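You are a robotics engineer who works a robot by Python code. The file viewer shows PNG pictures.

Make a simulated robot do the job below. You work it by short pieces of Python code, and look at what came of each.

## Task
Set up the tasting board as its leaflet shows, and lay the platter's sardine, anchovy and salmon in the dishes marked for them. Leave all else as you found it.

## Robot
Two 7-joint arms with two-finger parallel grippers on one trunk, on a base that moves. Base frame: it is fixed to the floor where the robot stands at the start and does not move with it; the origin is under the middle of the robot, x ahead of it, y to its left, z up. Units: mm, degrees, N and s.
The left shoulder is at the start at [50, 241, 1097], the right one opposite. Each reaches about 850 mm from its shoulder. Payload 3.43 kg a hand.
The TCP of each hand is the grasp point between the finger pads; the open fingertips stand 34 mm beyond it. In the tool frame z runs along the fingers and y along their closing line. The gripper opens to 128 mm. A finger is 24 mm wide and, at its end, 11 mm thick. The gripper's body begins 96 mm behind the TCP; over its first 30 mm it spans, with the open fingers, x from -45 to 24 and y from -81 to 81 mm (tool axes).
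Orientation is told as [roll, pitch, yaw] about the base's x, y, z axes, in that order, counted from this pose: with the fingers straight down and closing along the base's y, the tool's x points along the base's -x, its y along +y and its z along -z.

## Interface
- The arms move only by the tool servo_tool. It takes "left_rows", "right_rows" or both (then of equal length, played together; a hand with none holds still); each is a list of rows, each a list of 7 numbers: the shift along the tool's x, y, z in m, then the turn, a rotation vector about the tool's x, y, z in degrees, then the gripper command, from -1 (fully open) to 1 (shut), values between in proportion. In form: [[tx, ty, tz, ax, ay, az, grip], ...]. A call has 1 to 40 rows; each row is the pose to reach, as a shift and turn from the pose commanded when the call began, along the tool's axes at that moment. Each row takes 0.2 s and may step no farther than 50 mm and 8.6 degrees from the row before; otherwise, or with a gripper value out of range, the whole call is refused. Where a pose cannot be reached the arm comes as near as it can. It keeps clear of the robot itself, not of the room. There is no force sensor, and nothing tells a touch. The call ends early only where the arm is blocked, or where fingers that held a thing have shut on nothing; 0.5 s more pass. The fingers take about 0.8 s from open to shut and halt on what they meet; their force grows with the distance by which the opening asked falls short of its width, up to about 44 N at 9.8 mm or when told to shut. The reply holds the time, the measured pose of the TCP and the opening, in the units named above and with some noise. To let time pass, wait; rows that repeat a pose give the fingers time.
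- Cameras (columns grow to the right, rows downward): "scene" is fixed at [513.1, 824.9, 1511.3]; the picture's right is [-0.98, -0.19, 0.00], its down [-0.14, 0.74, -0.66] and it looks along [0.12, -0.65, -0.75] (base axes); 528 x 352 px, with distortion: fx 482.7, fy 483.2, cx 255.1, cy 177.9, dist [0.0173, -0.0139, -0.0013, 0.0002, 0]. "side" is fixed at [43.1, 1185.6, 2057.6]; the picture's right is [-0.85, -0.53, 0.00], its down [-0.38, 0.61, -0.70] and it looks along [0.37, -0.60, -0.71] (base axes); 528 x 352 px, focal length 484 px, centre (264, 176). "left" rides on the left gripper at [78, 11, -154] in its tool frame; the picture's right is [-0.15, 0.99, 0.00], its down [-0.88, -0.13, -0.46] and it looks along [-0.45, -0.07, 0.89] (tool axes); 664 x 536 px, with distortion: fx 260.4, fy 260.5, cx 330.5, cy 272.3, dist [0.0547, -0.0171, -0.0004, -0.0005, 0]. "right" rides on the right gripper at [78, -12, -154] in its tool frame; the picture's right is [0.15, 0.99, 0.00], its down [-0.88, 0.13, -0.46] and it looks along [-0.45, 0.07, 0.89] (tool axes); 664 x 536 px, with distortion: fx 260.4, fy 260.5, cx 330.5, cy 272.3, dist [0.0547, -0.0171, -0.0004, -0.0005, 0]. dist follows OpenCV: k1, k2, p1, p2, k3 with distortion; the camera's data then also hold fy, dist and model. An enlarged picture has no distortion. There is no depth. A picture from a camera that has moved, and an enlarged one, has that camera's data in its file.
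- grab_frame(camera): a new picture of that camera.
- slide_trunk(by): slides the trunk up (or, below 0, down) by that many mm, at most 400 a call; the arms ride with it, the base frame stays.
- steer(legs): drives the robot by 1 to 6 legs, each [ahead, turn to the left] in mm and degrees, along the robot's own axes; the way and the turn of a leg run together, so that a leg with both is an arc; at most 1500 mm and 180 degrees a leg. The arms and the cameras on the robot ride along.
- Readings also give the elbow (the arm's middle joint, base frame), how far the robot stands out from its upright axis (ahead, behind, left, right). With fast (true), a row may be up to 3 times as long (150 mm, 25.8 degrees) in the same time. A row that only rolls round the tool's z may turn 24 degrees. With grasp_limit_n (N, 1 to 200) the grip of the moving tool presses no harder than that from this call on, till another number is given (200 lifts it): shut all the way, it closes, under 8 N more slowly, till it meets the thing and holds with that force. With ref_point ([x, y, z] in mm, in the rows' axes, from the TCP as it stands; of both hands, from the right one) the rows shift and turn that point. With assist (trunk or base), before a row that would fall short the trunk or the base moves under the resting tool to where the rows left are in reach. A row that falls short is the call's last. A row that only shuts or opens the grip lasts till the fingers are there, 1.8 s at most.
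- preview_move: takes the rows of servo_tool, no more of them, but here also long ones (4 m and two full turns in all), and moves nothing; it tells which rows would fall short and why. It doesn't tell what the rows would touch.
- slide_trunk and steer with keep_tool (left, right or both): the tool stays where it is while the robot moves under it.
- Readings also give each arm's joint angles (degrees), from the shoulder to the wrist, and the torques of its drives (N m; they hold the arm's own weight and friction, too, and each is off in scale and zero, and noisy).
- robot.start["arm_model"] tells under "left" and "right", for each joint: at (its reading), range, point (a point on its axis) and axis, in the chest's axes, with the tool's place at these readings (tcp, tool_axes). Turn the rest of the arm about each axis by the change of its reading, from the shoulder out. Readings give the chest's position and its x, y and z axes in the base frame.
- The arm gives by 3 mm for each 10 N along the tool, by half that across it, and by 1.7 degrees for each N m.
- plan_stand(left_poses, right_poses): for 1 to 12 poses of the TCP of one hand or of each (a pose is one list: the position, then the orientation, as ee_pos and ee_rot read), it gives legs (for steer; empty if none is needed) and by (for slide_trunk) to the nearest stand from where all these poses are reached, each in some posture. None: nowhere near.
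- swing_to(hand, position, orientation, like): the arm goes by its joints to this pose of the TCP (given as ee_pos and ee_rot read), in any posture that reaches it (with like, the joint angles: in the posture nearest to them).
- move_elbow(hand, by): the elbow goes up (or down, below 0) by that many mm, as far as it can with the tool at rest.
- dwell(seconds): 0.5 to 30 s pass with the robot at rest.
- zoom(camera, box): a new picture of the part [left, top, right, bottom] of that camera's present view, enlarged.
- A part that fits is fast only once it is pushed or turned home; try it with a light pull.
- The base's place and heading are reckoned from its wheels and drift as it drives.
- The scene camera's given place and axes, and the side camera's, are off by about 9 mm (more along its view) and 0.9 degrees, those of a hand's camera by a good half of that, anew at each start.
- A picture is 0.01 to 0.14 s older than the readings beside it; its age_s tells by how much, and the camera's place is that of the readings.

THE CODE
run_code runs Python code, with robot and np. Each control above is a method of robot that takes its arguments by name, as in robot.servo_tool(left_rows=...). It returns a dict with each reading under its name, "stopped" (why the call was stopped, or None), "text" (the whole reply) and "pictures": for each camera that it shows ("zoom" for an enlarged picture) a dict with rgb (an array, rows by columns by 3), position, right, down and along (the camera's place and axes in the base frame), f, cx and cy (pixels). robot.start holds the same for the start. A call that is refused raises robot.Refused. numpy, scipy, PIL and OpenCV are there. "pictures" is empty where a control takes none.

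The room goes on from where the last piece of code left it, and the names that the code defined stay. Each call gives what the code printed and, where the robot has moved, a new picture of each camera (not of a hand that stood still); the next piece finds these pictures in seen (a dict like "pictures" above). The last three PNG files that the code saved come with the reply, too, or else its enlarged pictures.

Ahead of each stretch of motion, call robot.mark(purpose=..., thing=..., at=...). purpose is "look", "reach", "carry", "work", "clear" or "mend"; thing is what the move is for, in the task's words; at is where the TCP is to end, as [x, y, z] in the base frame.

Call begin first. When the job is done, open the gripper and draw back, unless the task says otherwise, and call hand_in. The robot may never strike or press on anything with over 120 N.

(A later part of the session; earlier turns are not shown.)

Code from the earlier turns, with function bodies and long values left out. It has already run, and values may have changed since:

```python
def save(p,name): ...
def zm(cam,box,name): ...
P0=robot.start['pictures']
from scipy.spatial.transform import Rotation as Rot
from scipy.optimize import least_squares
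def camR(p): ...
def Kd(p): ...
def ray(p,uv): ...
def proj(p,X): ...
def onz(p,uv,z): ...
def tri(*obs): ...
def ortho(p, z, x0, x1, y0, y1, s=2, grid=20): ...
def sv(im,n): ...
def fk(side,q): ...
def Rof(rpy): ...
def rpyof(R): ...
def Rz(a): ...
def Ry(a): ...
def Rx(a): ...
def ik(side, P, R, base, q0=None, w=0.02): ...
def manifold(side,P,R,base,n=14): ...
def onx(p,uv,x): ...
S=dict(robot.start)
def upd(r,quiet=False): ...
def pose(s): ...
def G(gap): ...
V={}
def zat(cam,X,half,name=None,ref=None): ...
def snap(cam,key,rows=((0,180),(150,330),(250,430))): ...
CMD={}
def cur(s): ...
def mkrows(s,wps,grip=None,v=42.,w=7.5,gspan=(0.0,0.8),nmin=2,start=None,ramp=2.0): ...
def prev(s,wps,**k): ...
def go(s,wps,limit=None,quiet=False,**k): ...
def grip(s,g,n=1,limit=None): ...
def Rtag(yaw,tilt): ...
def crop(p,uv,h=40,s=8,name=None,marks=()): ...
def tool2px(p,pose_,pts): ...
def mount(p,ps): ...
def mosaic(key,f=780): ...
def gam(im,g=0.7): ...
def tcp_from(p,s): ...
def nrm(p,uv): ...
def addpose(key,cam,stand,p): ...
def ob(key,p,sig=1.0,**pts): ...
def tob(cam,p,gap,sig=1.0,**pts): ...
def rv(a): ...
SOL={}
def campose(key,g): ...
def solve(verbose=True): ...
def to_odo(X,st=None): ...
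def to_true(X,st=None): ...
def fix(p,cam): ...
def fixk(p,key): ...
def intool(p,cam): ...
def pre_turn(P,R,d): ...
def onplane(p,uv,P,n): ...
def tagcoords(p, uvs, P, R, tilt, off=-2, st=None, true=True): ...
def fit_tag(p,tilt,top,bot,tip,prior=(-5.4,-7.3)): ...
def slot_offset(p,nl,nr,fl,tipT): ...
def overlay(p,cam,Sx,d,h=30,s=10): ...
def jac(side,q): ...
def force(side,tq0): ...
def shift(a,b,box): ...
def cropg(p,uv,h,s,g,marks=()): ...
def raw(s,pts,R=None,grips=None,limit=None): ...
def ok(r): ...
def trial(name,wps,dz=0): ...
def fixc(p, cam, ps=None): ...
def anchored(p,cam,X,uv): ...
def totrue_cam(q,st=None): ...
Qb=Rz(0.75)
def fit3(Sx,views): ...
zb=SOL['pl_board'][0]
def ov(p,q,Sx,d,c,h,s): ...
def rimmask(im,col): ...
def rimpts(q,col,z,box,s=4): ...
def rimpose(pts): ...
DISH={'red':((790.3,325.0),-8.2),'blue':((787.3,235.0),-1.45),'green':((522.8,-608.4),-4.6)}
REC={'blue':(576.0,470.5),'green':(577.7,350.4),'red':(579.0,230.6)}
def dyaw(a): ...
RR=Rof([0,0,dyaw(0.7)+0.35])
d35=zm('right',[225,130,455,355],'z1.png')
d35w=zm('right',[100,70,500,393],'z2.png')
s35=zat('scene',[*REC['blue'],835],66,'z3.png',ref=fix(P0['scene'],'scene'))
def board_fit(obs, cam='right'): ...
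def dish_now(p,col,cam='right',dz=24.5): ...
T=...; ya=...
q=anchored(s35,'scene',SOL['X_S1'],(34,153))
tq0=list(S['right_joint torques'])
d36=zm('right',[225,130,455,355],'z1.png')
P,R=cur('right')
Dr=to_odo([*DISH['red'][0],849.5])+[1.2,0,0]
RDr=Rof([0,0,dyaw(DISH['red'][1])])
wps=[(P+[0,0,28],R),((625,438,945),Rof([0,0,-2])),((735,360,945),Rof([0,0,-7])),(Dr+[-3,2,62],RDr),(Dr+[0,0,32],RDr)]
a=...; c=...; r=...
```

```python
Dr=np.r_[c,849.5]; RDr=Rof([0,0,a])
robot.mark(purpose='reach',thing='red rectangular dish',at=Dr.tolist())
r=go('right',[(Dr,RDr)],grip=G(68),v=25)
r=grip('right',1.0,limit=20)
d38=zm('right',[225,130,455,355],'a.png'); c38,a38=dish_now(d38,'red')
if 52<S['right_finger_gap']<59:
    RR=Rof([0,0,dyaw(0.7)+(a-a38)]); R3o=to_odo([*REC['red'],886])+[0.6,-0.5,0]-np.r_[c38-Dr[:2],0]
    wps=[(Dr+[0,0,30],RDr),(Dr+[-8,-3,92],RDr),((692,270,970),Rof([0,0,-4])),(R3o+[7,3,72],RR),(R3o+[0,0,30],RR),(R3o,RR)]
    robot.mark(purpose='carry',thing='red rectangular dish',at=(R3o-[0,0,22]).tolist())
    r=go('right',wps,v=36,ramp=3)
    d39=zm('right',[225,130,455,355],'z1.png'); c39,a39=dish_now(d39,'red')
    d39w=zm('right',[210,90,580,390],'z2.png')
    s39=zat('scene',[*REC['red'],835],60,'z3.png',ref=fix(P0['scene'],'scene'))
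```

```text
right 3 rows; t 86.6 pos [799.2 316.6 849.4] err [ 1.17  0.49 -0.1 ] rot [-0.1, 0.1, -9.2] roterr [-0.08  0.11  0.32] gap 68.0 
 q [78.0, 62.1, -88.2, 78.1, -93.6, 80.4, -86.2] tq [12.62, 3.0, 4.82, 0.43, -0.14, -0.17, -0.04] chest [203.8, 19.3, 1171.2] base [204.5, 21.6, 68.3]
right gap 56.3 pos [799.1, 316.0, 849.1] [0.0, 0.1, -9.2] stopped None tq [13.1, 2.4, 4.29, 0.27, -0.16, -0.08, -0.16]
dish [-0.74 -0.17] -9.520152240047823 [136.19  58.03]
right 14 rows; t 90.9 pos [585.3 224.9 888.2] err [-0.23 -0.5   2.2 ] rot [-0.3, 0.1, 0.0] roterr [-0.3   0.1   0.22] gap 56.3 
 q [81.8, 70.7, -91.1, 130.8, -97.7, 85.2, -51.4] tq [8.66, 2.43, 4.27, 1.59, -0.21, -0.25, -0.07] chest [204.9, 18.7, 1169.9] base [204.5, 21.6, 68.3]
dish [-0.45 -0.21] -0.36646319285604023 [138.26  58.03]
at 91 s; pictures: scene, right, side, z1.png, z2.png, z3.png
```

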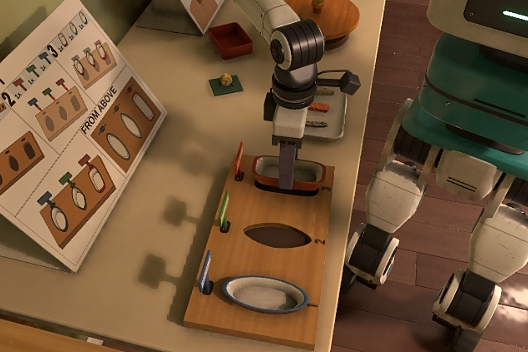

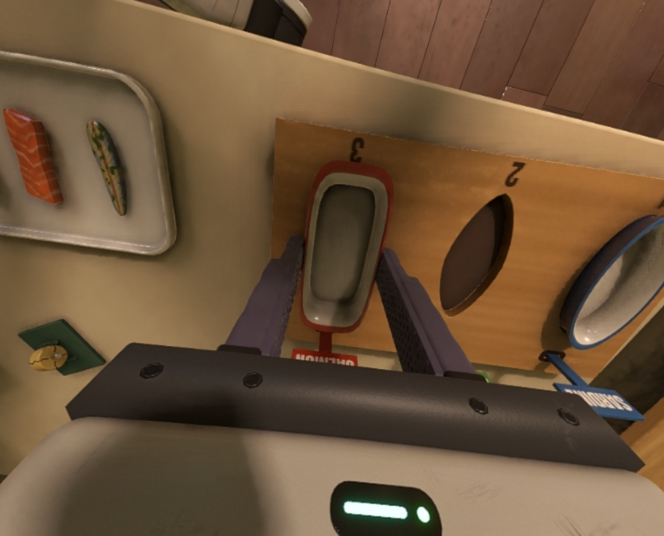

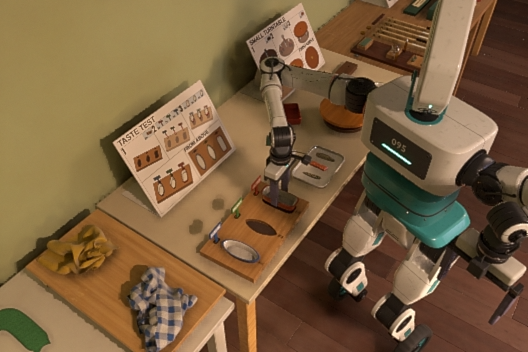

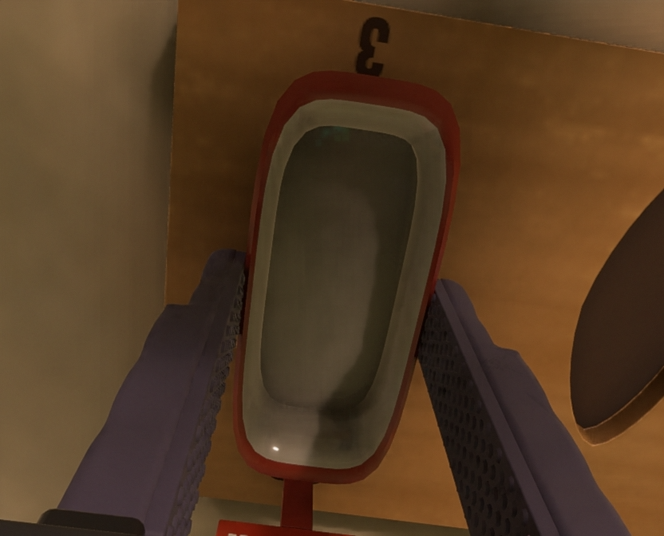

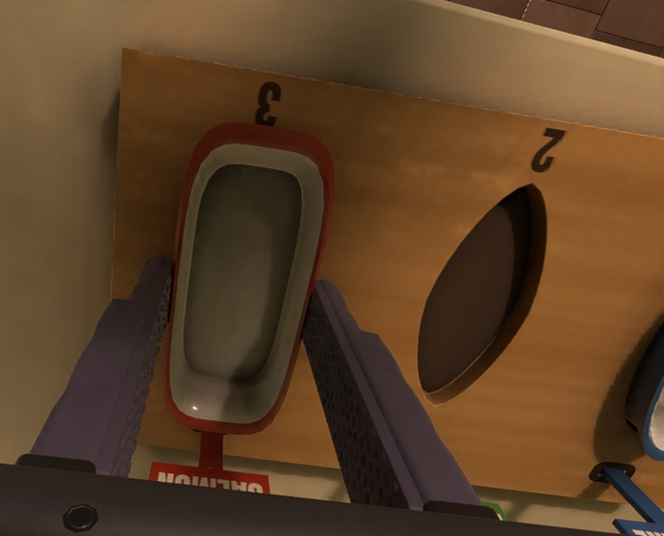

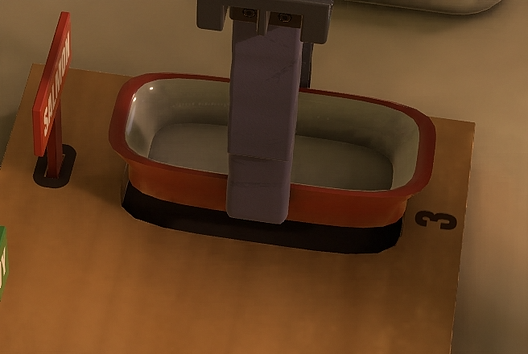

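```python
f39=zm('right',[0,80,190,233],'z1.png'); ps39=cur('right')
T,ya=board_fit([(d39w,'Bf3',(123,48)),(d39w,'P2f',(533,183)),(d39w,'P2b',(434,405)),(d39w,'S1',(612,473))])
q=fixc(d39,'right'); P,_=cur('right')
ends=np.array([onz(q,uv,P[2]-24.5) for uv in[(368,74),(304,482)]]); q8=fixc(d38,'right'); print(ends,ends.mean(0)-P, shift(d38,d39,(262,430,350,470)))
print('recess-dish',T([*REC['red'],zb])[:2]-[ends.mean(0)[0],c39[1]],ya-a39)
q=anchored(s39,'scene',SOL['X_Bf3'],(475,122))
for z in(861,863): print(z,[onz(q,uv,z) for uv in[(108,135),(436,140)]])
m=proj(q,[np.r_[REC['red'],zb+h]+Qb@[sx*sz,sy,0] for h,sz in((0,60.5),(12,59)) for sx in(-1,1) for sy in(0,12)])
sv(np.hstack([cropg(s39,(130,190),40,8,0.7,m),cropg(s39,(400,215),40,8,0.7,m)]),'z2.png')
```

```text
board fit [ 2.49  0.16 -0.79 -0.23] [-0.8 -0.5 -0.1  1.2  2.2 -0.2 -1.  -0.6 -0.5]
[[517.48 223.34 861.5 ]
 [653.3  225.11 861.5 ]] [ -0.14  -1.17 -24.5 ] (91.43, 55.02, 0.73)
recess-dish [0.81 0.7 ] -0.0905084332740399
861 [array([644.2 , 241.97, 861.  ]), array([510.59, 217.97, 861.  ])]
863 [array([643.81, 243.78, 863.  ]), array([510.62, 219.85, 863.  ])]
at 91 s; pictures: z1.png, z2.png
```

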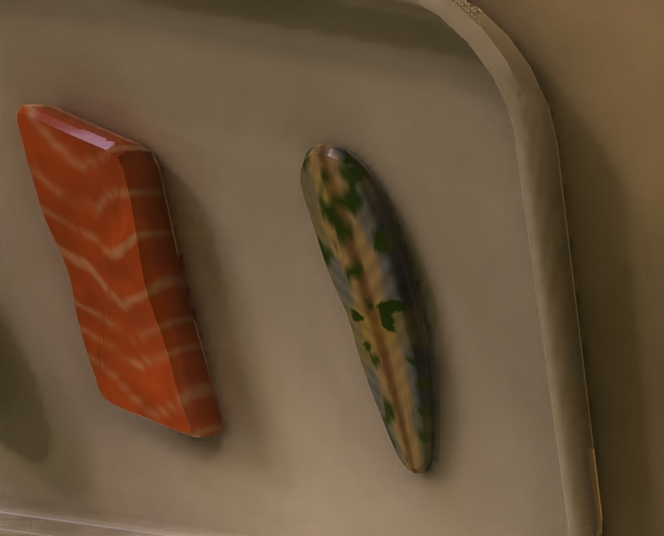

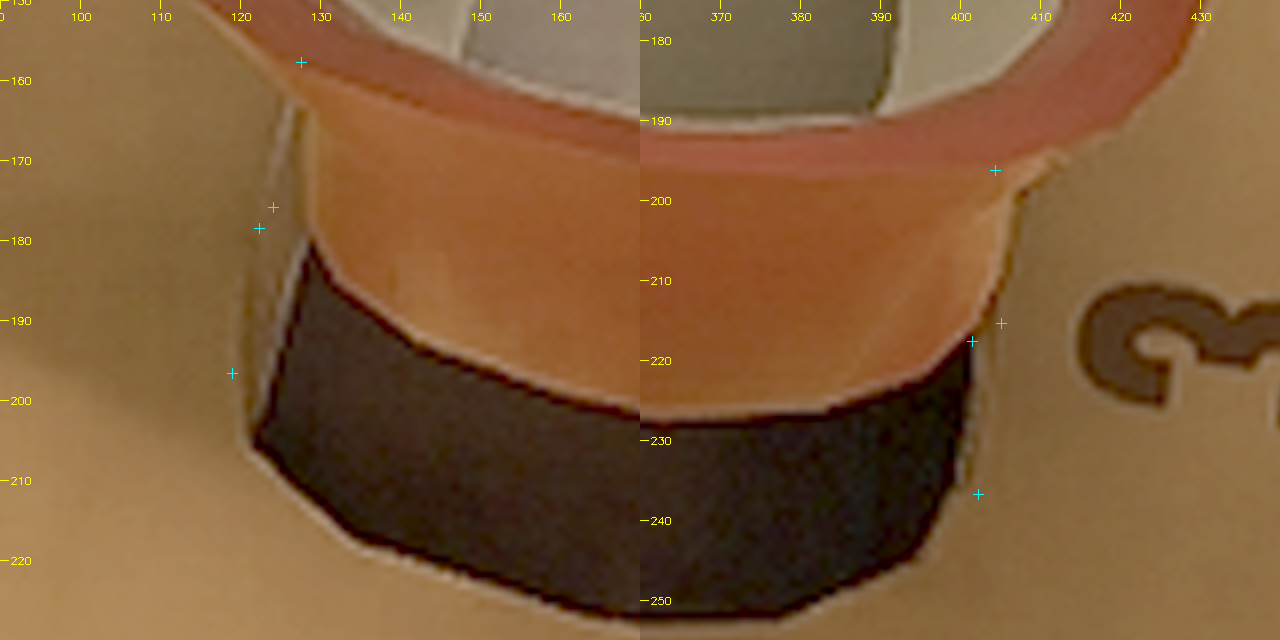

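```python
tq0=list(S['right_joint torques']); P,_=cur('right')
robot.mark(purpose='carry',thing='red rectangular dish',at=(P+[1.2,0.3,-22.5]).tolist())
r=raw('right',[P+[1.2,0.3,z] for z in(-3,-8,-13,-18,-23,-27)])
print('F',force('right',tq0))
d40=zm('right',[225,130,455,355],'z1.png'); print('dish in hand',shift(d39,d40,(262,430,350,470)),tcp_from(d40,'right')[0])
s40=zat('scene',[*REC['red'],835],60,'z2.png',ref=fix(P0['scene'],'scene'))
```

```text
right t 92.4 pos [587.1 226.3 864.9] err [0.37 0.6  5.9 ] roterr [-0.3   0.1   0.22] gap 56.3 tq [5.37, 1.06, 2.03, 0.73, -0.18, -0.62, -0.08]
F [ -1.72   2.93 -13.05]
dish in hand (0.03, 0.04, 0.99) [587.06 224.89 864.88]
at 92 s; pictures: scene, right, side, z1.png, z2.png
```

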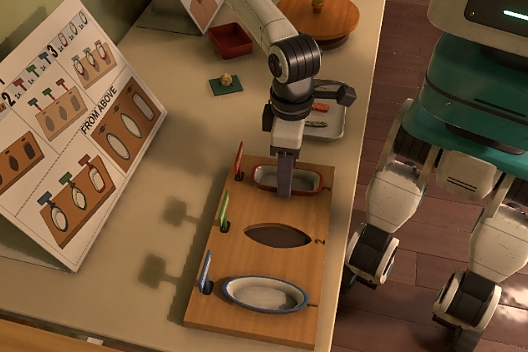

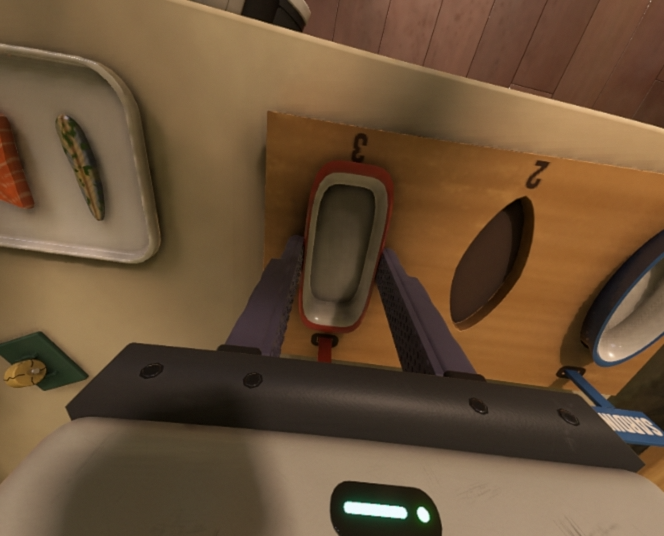

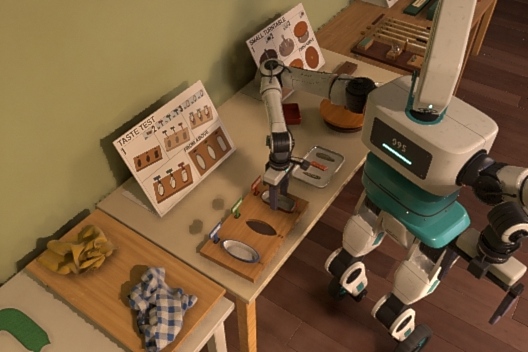

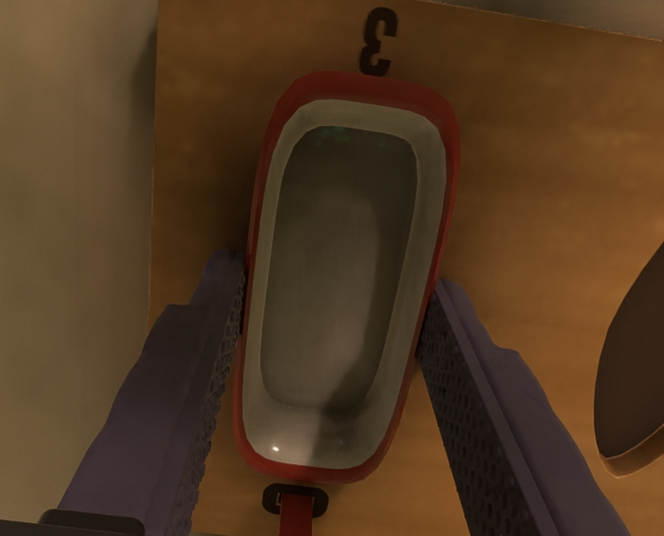

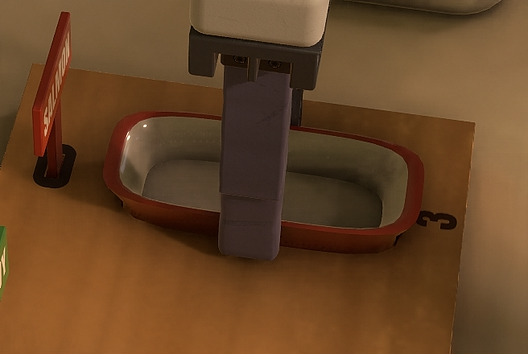

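```python
P,R=cur('right')
robot.mark(purpose='clear',thing='red rectangular dish',at=[592,190,950])
r=raw('right',[P+[0,0,4.5],P+[0,0,4.5]],grips=[1.0,G(76)])
P,R=cur('right')
r=go('right',[(P+[0,0,28],R),((592,190,950),Rof([0,0,-20]))])
robot.mark(purpose='reach',thing='green pointed dish',at=[520,-612,850])
r=upd(robot.steer(legs=[[0,-39]])); CMD.clear(); STAND=4
snap('right','R41',rows=((0,180),(170,350))); m=mosaic('R41'); sv(gam(m['rgb'][:1060]),'z1.png')
s41=zm('scene',[170,130,350,340],'z2.png')
```

```text
right t 93.3 pos [587.1 226.3 864.8] err [0.37 0.6  1.3 ] roterr [-0.3   0.1   0.22] gap 76.5 tq [8.88, 2.36, 3.91, 0.92, -0.05, -0.1, -0.01]
right 6 rows; t 94.9 pos [592.4 189.2 950.3] err [ 0.4 -0.8  0.3] rot [0.2, 0.1, -19.8] roterr [0.22 0.03 0.2 ] gap 76.5 
 q [87.2, 79.2, -83.0, 137.5, -87.5, 93.1, -33.6] tq [6.8, 0.86, 3.82, -0.22, -0.03, -0.08, -0.05] chest [203.6, 18.5, 1170.3] base [204.5, 21.7, 68.3]
stopped: None t 97.3 base [203.6, 18.1, 28.9] chest [203.5, 18.8, 1170.3]
right [613.6, -95.8, 950.5] [-0.2, 0.3, -59.0] 76.5 [87.1, 79.0, -82.9, 137.0, -87.0, 93.2, -33.9]
left [305.9, 511.7, 1122.8] [0.0, 0.0, 28.8] 128.1 [3.8, 117.8, 16.1, 114.4, 123.7, -95.1, 29.1]
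at 97 s; pictures: scene, right, left, side, z1.png, z2.png
```

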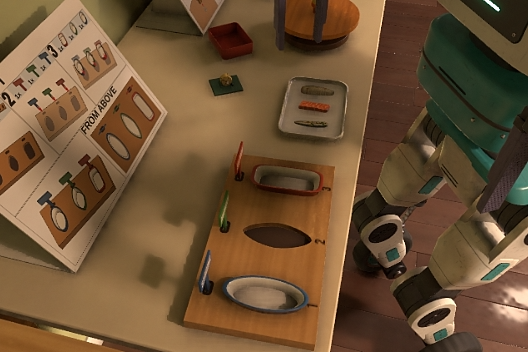

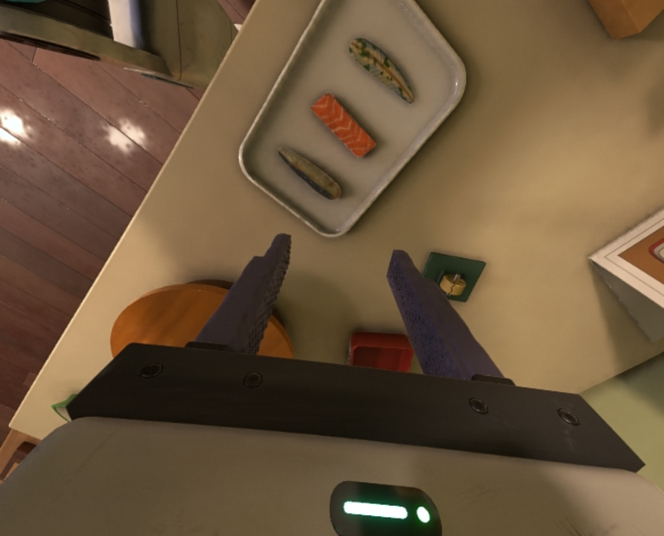

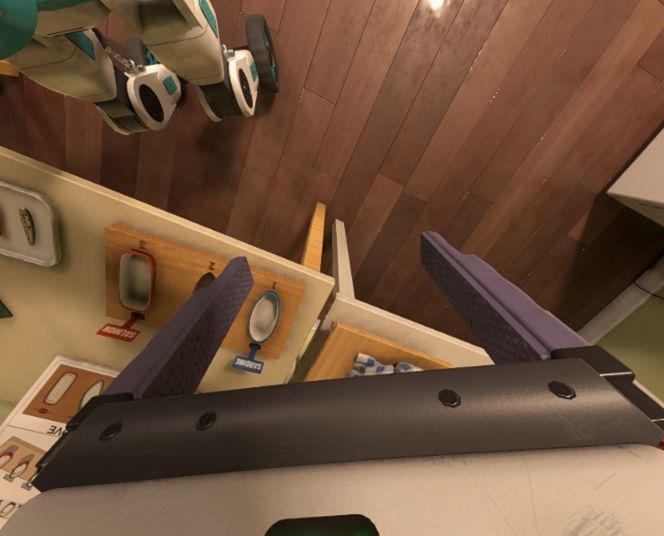

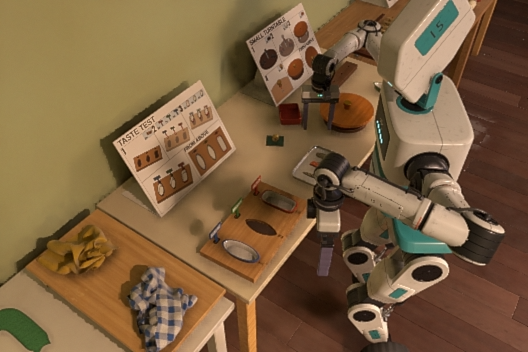

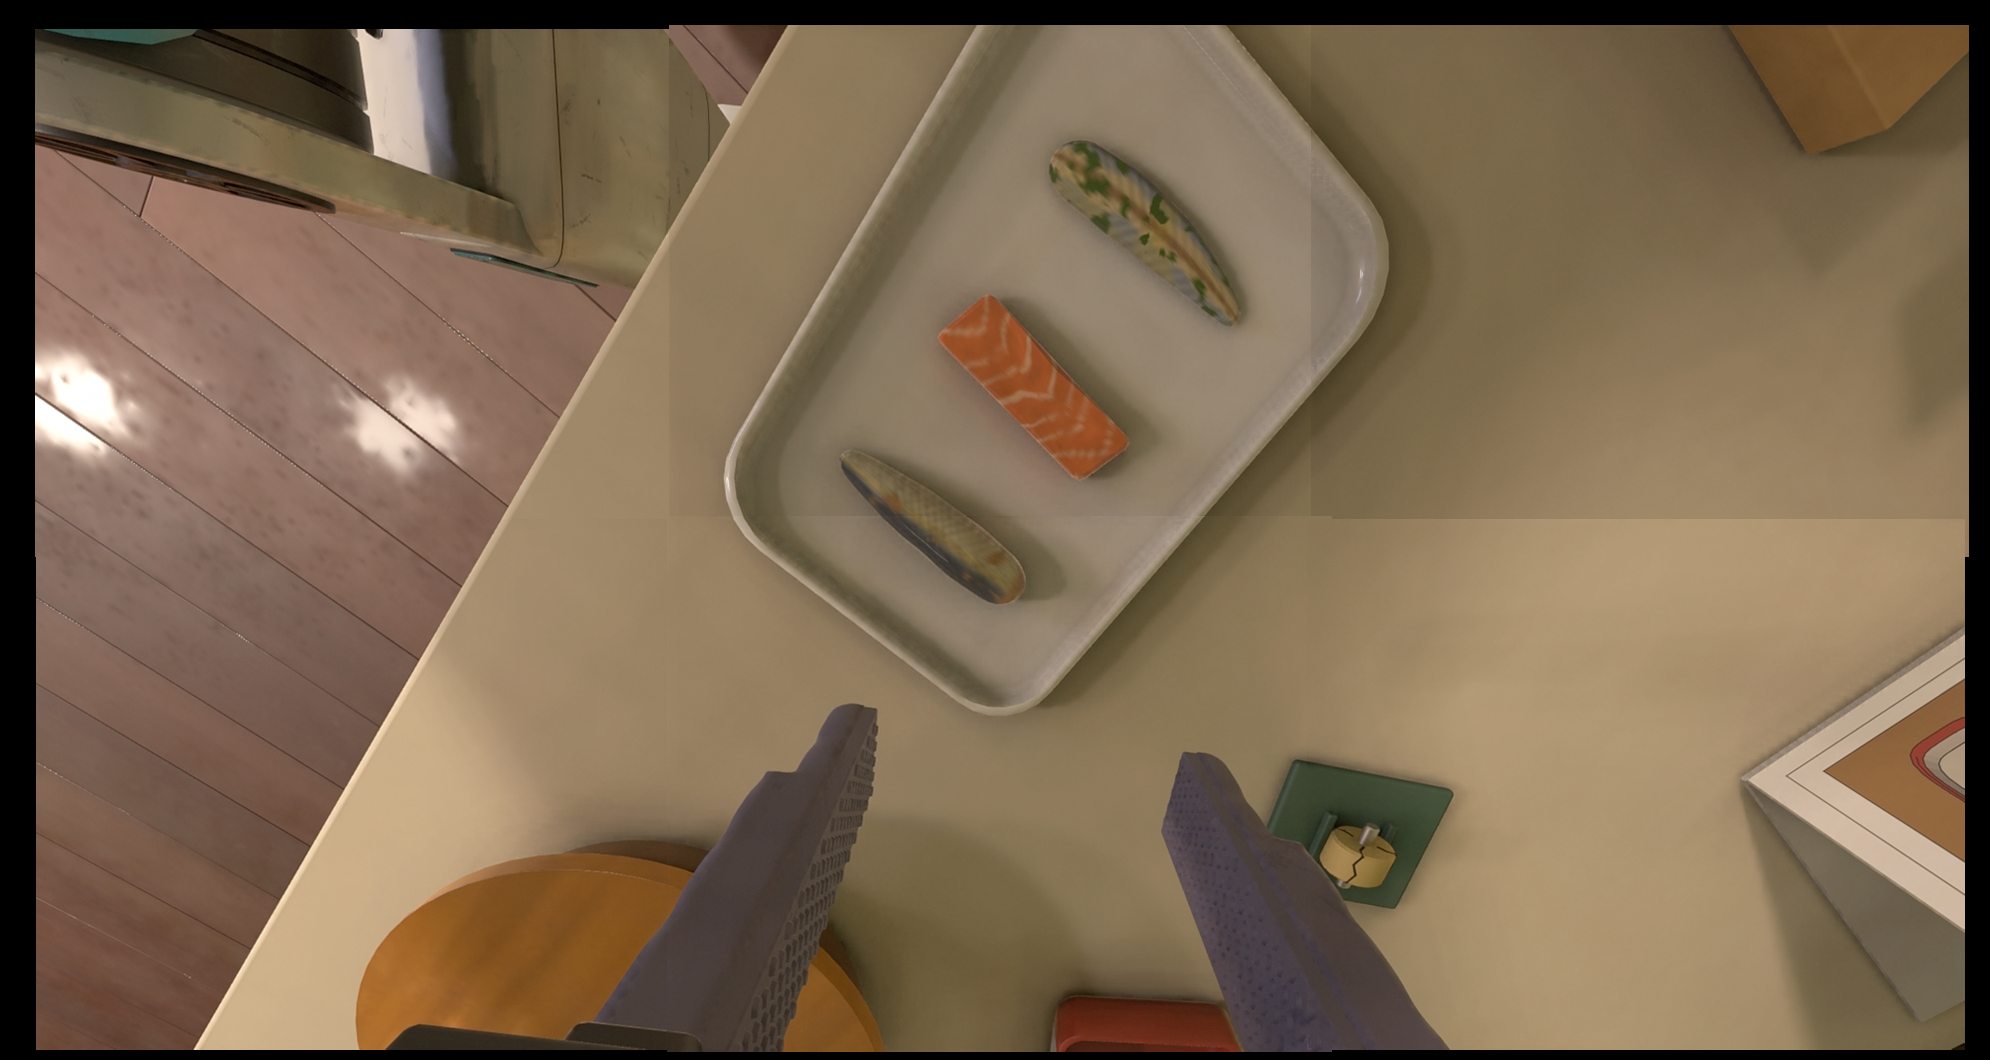

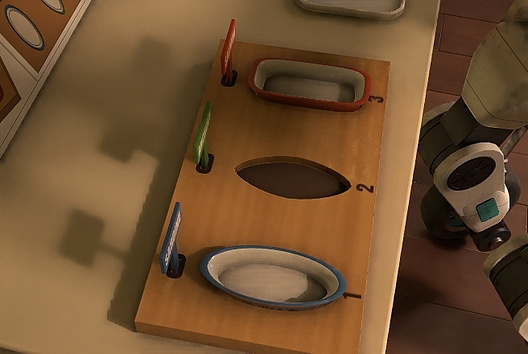

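```python
l41=zm('left',[85,200,325,394],'z1.png')
mR41=V['R41']['mos']
SOL['st4']=np.array([-3,0,0.5])
def Rd(a): return Rof([0,0,a])
Dg=to_odo([*DISH['green'][0],849.5]); RDg=Rd(dyaw(DISH['green'][1])-180)
R2o=to_odo([*REC['green'],864])
def chain(s,wps,**k):
    # preview of a long path, with the turn counted on without wrapping
    rows,_,_,Y=mkrows(s,wps,**k); r=robot.preview_move(**{s+'_rows':rows}); print(len(rows),r['text'][:330]); return r
out=[((635,-330,955),Rd(-110)),((545,-560,935),Rd(-172)),(Dg+[0,0,35],RDg)]
back=[(Dg,RDg),(Dg+[0,0,40],RDg),((560,-530,965),RDg),((650,-330,975),Rd(-183)),((640,-50,960),Rd(-181)),((590,250,935),Rd(-180)),(R2o+[0,0,40],Rd(-180)),(R2o-[0,0,4],Rd(-180))]
r=chain('right',out+back,v=65,w=12)
```

```text
31 every row is in reach
at 97 s; pictures: scene, side, z1.png
```

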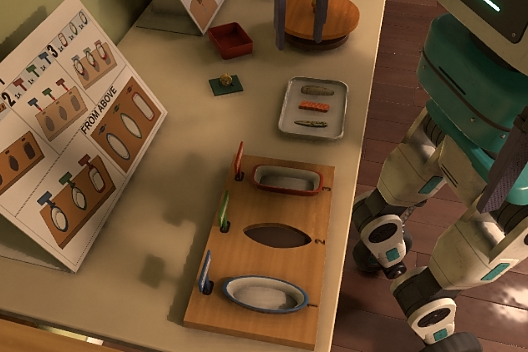

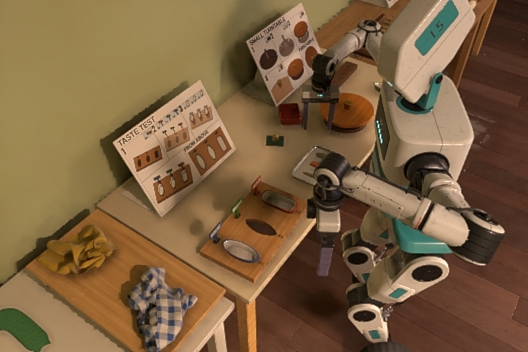

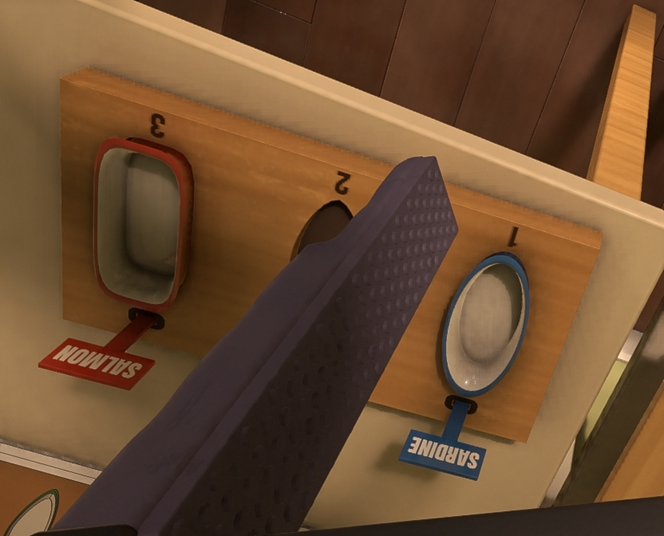

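```python
addpose('L41','left',4,l41); ob('L41',l41,1,Bf3=(61,78),Bb3=(63,319),Bf1=(600,248),Bb1=(527,442),P2f=(339,200),S1=(461,404.5),S3=(146.5,319))
addpose('R41','right',4,mR41); ob('R41',mR41,3,Bb3=(1888,129),Atip=(1234,324))
solve(0); print(SOL['st3'],SOL['st4'],SOL['pl_board'],SOL['cam_right']); zb=SOL['pl_board'][0]
Pt,Rt=tcp_from(mR41,'right'); Pm,Rm=pose('right'); CMD['right']=((Pt+Pm)/2,Rot.from_matrix([Rt,Rm]).mean().as_matrix())
Dg=to_odo([*DISH['green'][0],849.5]); RDg=Rd(dyaw(DISH['green'][1])-180)
robot.mark(purpose='reach',thing='green pointed dish',at=Dg.tolist())
r=go('right',[((630,-330,955),Rd(-112)),((540,-565,935),Rd(-173)),(Dg+[0,0,35],RDg)])
d42=zm('right',[225,120,455,345],'z1.png'); print(tcp_from(d42,'right')[0],cur('right')[0])
def dish_now(p,col,cam='right',dz=24.5,ex=76):
    P,_=cur(cam); c,a,sz=rimpose(rimpts(fixc(p,cam),col,P[2]-dz,(P[0]-ex,P[0]+ex,P[1]-40,P[1]+40))[0]); print('dish',c-P[:2],a,sz); return c,a
c,a=dish_now(d42,'green',dz=24.5+35); print(dyaw(DISH['green'][1]))
```

```text
cost 58.434500826848755 [('R1', 'Bf3', [2.7, 0.6]), ('L1', 'P2b', [-3.3, 0.0]), ('right', 'neR', [-2.4])]
[-1.68 -0.89  0.94] [-4.14  0.14  0.39] [824.73] [-5.55 -3.31  1.2  -0.07 -0.6  -0.03]
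right 19 rows; t 101.7 pos [ 519.2 -610.4  886.2] err [-3.47  0.31  1.7 ] rot [0.0, -0.1, 174.8] roterr [ 0.01  0.1  -0.21] gap 76.5 
 q [92.9, 142.0, -98.5, 86.7, -92.0, 83.2, -20.9] tq [-7.49, 0.16, 5.06, 0.73, -0.13, -0.14, -0.08] chest [204.6, 18.3, 1173.2] base [203.6, 18.0, 28.9]
[ 518.5  -610.37  884.25] [ 522.67 -610.71  884.5 ]
dish [2.66 2.31] -5.074232810749904 [133.31  56.92]
-4.988523461841536
at 102 s; pictures: scene, right, side, z1.png
```

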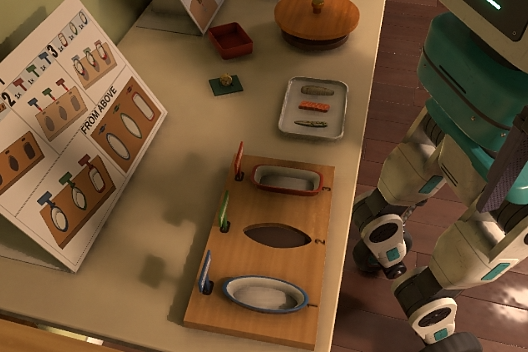

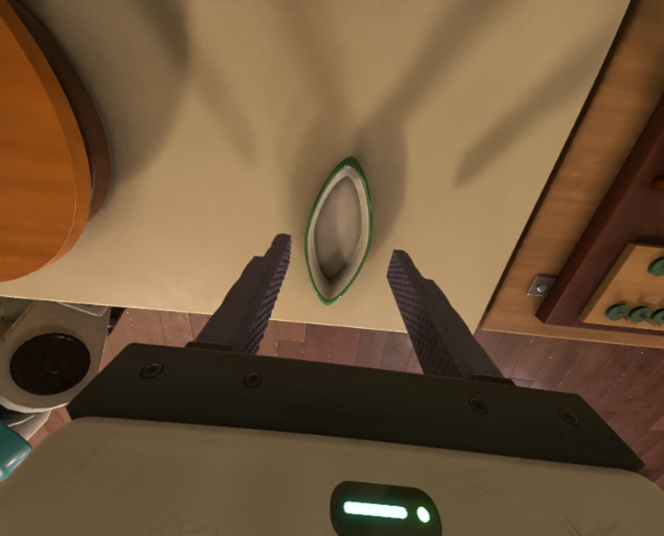

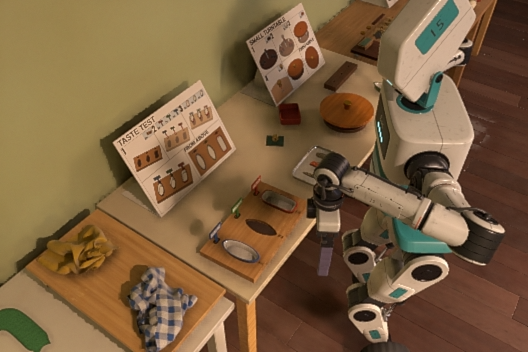

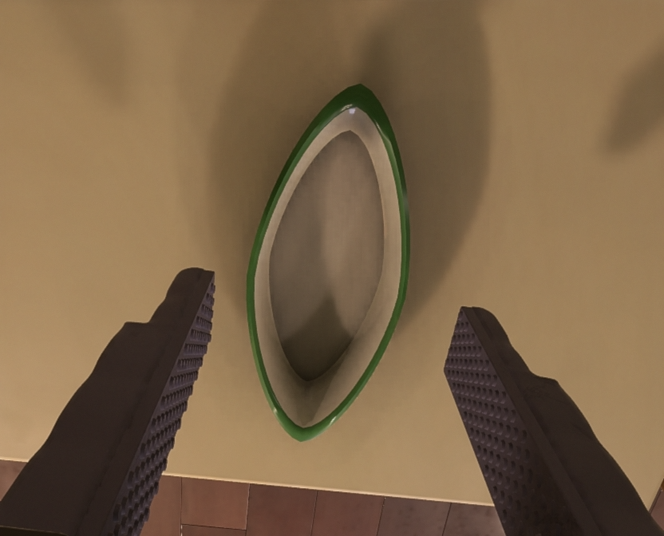

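```python
Dg=np.r_[c+[-0.3,0],849.0]; RDg=Rd(a-180)
robot.mark(purpose='reach',thing='green pointed dish',at=Dg.tolist())
r=go('right',[(Dg+[0,0,14],RDg),(Dg,RDg)],grip=G(68),v=25)
r=grip('right',1.0,limit=20)
d43=zm('right',[225,130,455,355],'z1.png'); c43,a43=dish_now(d43,'green'); print(tcp_from(d43,'right')[0],rpyof(tcp_from(d43,'right')[1]),Dg)
```

```text
right 3 rows; t 102.8 pos [ 523.  -608.8  848.9] err [-2.03 -0.4  -0.1 ] rot [-0.1, -0.2, 174.9] roterr [ 0.12  0.19 -0.03] gap 68.5 
 q [95.5, 140.7, -104.6, 85.1, -93.3, 78.7, -20.8] tq [-7.4, -0.07, 5.01, 0.85, -0.15, -0.22, -0.04] chest [204.5, 18.4, 1173.2] base [203.6, 18.1, 28.9]
right gap 56.1 pos [523.0, -608.9, 848.8] [-0.1, -0.2, 174.9] stopped None tq [-7.01, -0.13, 5.04, 0.83, -0.03, -0.19, 0.01]
dish [-1.36  0.25] -5.18767647167954 [134.11  56.29]
[ 523.43 -609.04  848.73] [  0.01  -0.02 174.9 ] [ 525.03 -608.4   849.  ]
at 104 s; pictures: scene, right, side, z1.png
```

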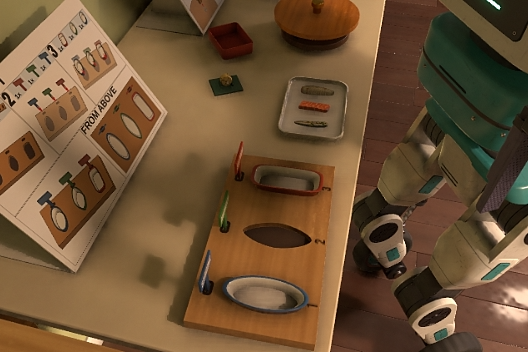

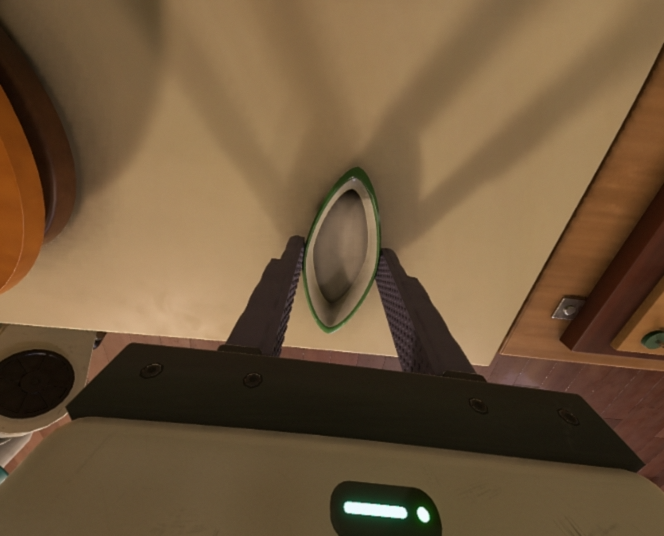

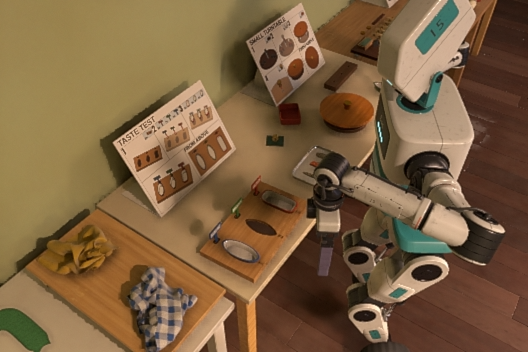

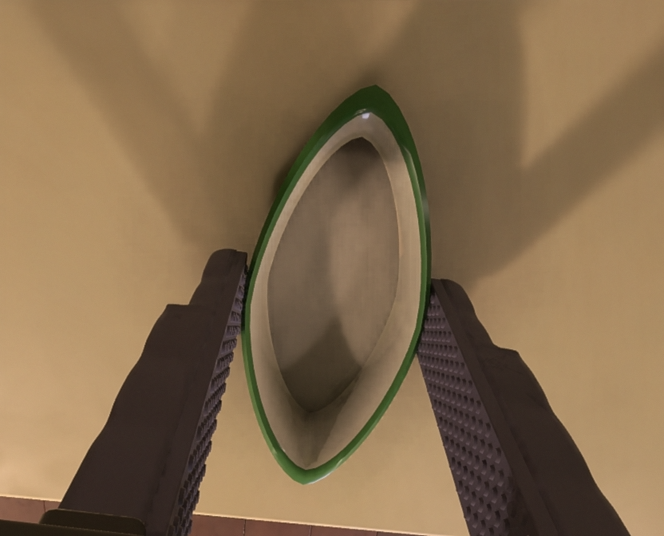

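```python
RR=Rd(dyaw(0.7)+(a-a43)-180); R2o=to_odo([*REC['green'],887])+[1.4,0,0]
wps=[(Dg+[0,0,35],RDg),((555,-535,962),RDg),((640,-335,978),Rd(-183)),((625,-50,968),Rd(-181)),((588,215,950),RR),(R2o+[0,-12,34],RR),(R2o,RR)]
r=prev('right',wps,v=38,ramp=3)
if ok(r):
    robot.mark(purpose='carry',thing='green pointed dish',at=(R2o-[0,0,23]).tolist())
    r=go('right',wps,v=38,ramp=3)
    d44=zm('right',[225,130,455,355],'z1.png'); c44,a44=dish_now(d44,'green',ex=71); print(tcp_from(d44,'right')[0],rpyof(tcp_from(d44,'right')[1]))
    d44w=zm('right',[0,30,664,400],'z2.png')
    s44=zat('scene',[*REC['green'],835],62,'z3.png',ref=fix(P0['scene'],'scene'))
```

```text
32 every row is in reach
right 32 rows; t 110.6 pos [585.7 349.  886.2] err [ 0.23  1.3  -0.8 ] rot [-0.1, 0.2, -179.8] roterr [ 0.1  -0.2  -0.22] gap 56.1 
 q [82.1, -12.0, -86.3, 52.6, -99.4, 89.4, 93.1] tq [16.61, 0.33, 4.21, 2.0, -0.2, -0.25, 0.01] chest [203.4, 17.3, 1168.3] base [203.6, 18.0, 28.9]
dish [-1.15 -0.01] 0.22763697807459018 [133.75  56.06]
[585.54 349.07 885.74] [  -0.04    0.19 -179.83]
at 111 s; pictures: scene, right, side, z1.png, z2.png, z3.png
```

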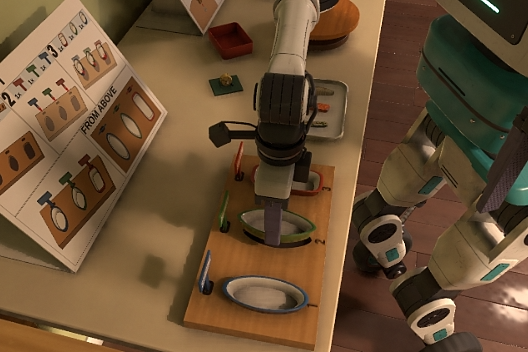

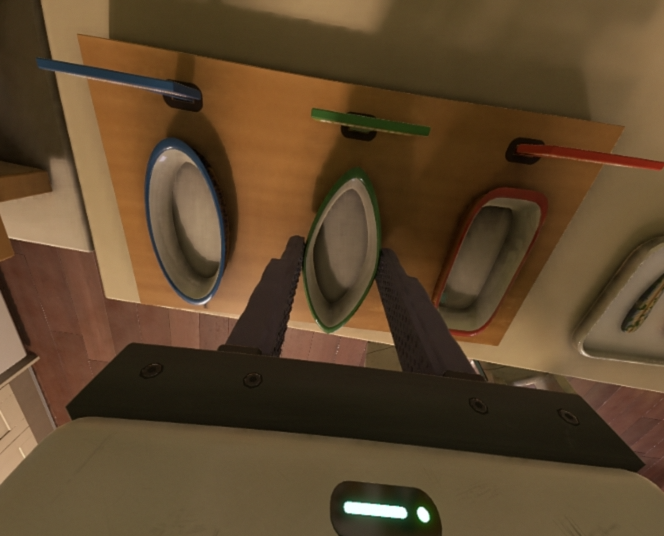

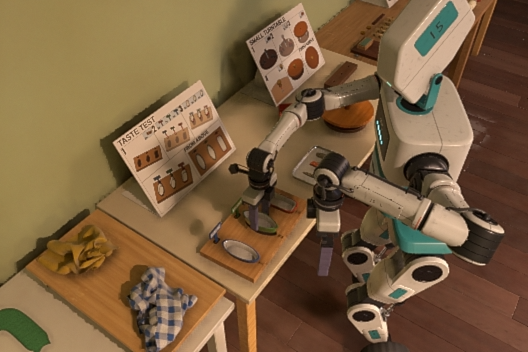

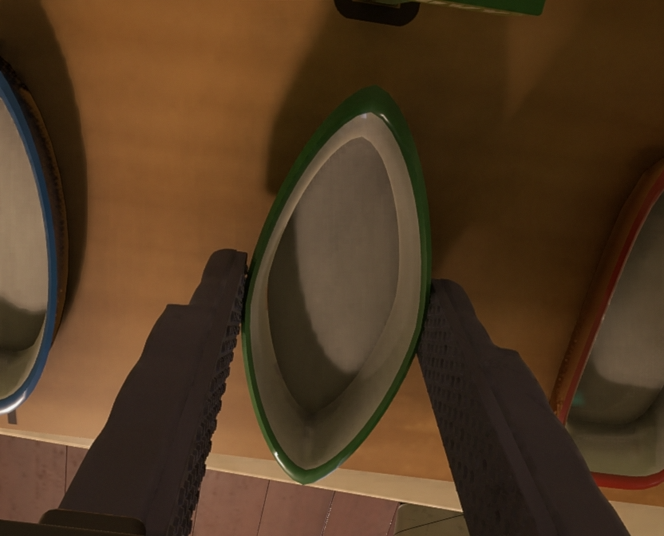

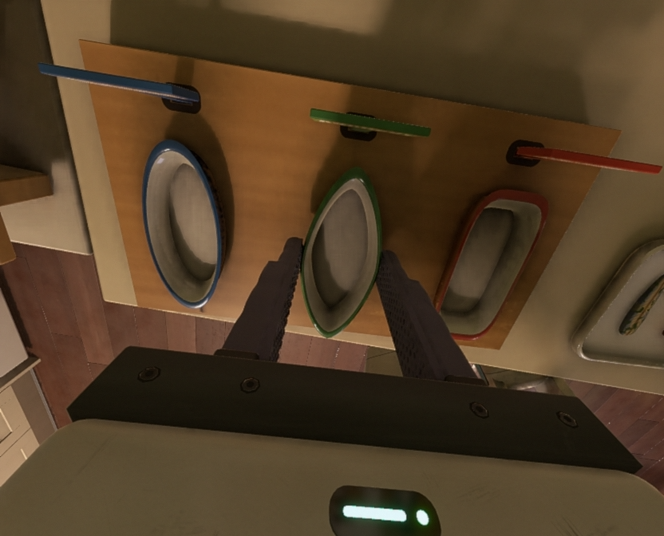

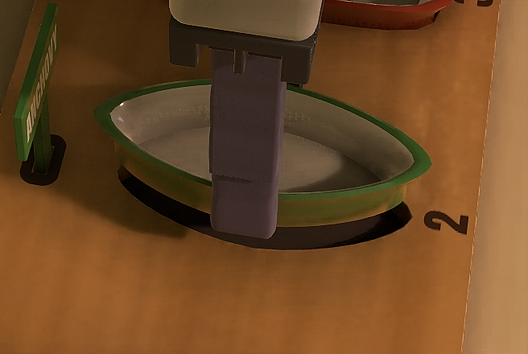

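```python
cz={n:zat('right',to_odo(SOL['X_'+n]),56,ref=fix(seen['right'],'right')) for n in('Bb1','Bb3','Bf1','Bf3')}
guess={'Bb1':(79,40),'Bb3':(621,130),'Bf1':(137,306),'Bf3':(499,349)}
ims=[]
for n,p in cz.items():
    o,v=ray(d44w,guess[n]); uv=proj(p,o+300*v)[0]; print(n,uv); ims.append(crop(p,uv,30,7,marks=[uv]))
sv(np.hstack(ims),'z1.png')
T,ya=board_fit([(d44w,n,uv) for n,uv in guess.items()])
print('recess-dish',T([*REC['green'],zb])[:2]-c44,ya-a44)
q=anchored(s44,'scene',SOL['X_S2'],(43,160)); print(proj(q,[SOL['X_P2f'],SOL['X_P2b']]))
for z in(860,862): e=np.array([onz(q,uv,z) for uv in[(93,111),(432,163)]]); print(z,e,e.mean(0),REC['green'])
```

```text
Bb1 [335.99 214.14]
Bb3 [420.9  274.67]
Bf1 [316.22 271.14]
Bf3 [327.6  267.67]
board fit [-1.43 -0.42  0.83  0.35] [-0.4 -0.6 -0.6  0.2  1.3  0.3  0.2  0.1  0.6]
recess-dish [-1.68 -0.41] 0.4328652311250033
[[411.42 216.83]
 [117.56 172.01]]
860 [[647.29 349.6  860.  ]
 [512.94 348.35 860.  ]] [580.11 348.98 860.  ] (577.7, 350.4)
862 [[646.89 351.07 862.  ]
 [512.96 349.83 862.  ]] [579.93 350.45 862.  ] (577.7, 350.4)
at 111 s; pictures: z1.png
```

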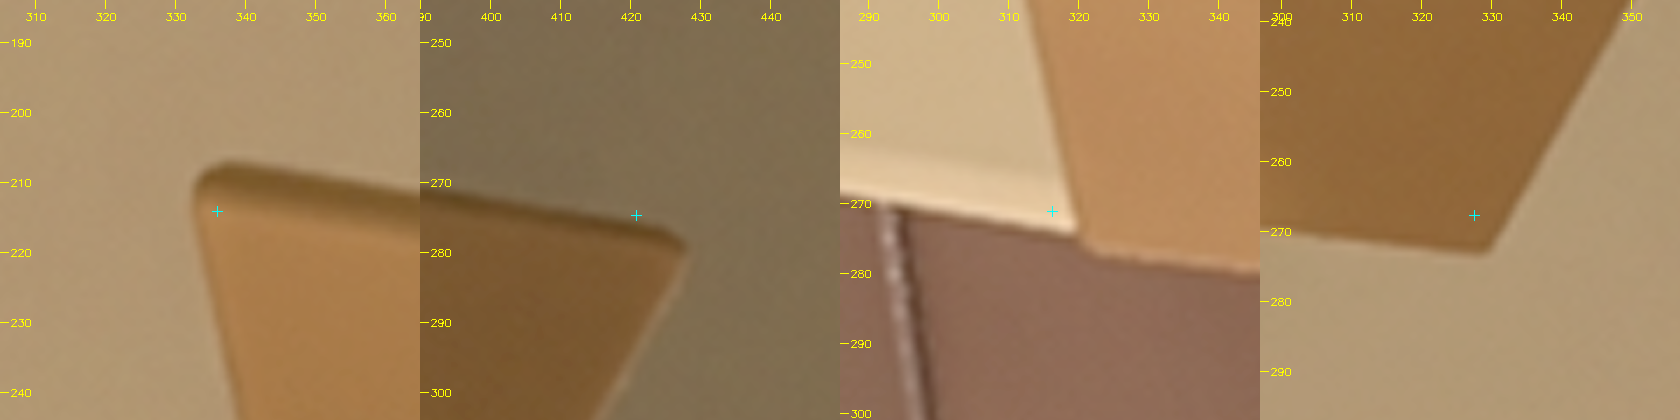

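```python
T4,ya=board_fit([(cz[n],n,uv) for n,uv in {'Bb1':(333,208.5),'Bb3':(428.5,279),'Bf1':(321,276.5),'Bf3':(329.5,273)}.items()])
dd=T4([*REC['green'],zb])[:2]-c44; print('recess-dish',dd,ya-a44)
dd=(dd+[-2.3,0.2])/2
tq0=list(S['right_joint torques']); P,R=cur('right')
robot.mark(purpose='carry',thing='green pointed dish',at=(P+[*dd,-23]).tolist())
r=raw('right',[P+[*dd,z] for z in(-2,-7,-12,-18,-23,-27)],R=Rz(0.6*(ya-a44))@R)
print('F',force('right',tq0))
d45=zm('right',[225,130,455,355],'z1.png'); dish_now(d45,'green',ex=71); print(tcp_from(d45,'right')[0])
s45=zat('scene',[*REC['green'],835],62,'z2.png',ref=fix(P0['scene'],'scene'))
```

```text
board fit [-1.55 -0.83  1.66  0.28] [-1.  -0.6 -1.6  0.9  1.2 -0.7  2.8  0.3  1.1]
recess-dish [-1.8  -0.83] 0.3641856844489212
right t 112.0 pos [585.3 347.1 864.7] err [ 1.88 -0.29  4.7 ] roterr [ 0.4  -0.3  -0.04] gap 56.1 tq [10.7, -0.49, 0.74, 0.96, 0.23, 0.24, -0.01]
F [ -1.7   -0.26 -12.86]
dish [-1.38  0.02] 0.5384282691656073 [134.77  56.12]
[583.04 347.17 863.5 ]
at 112 s; pictures: scene, right, side, z1.png, z2.png
```

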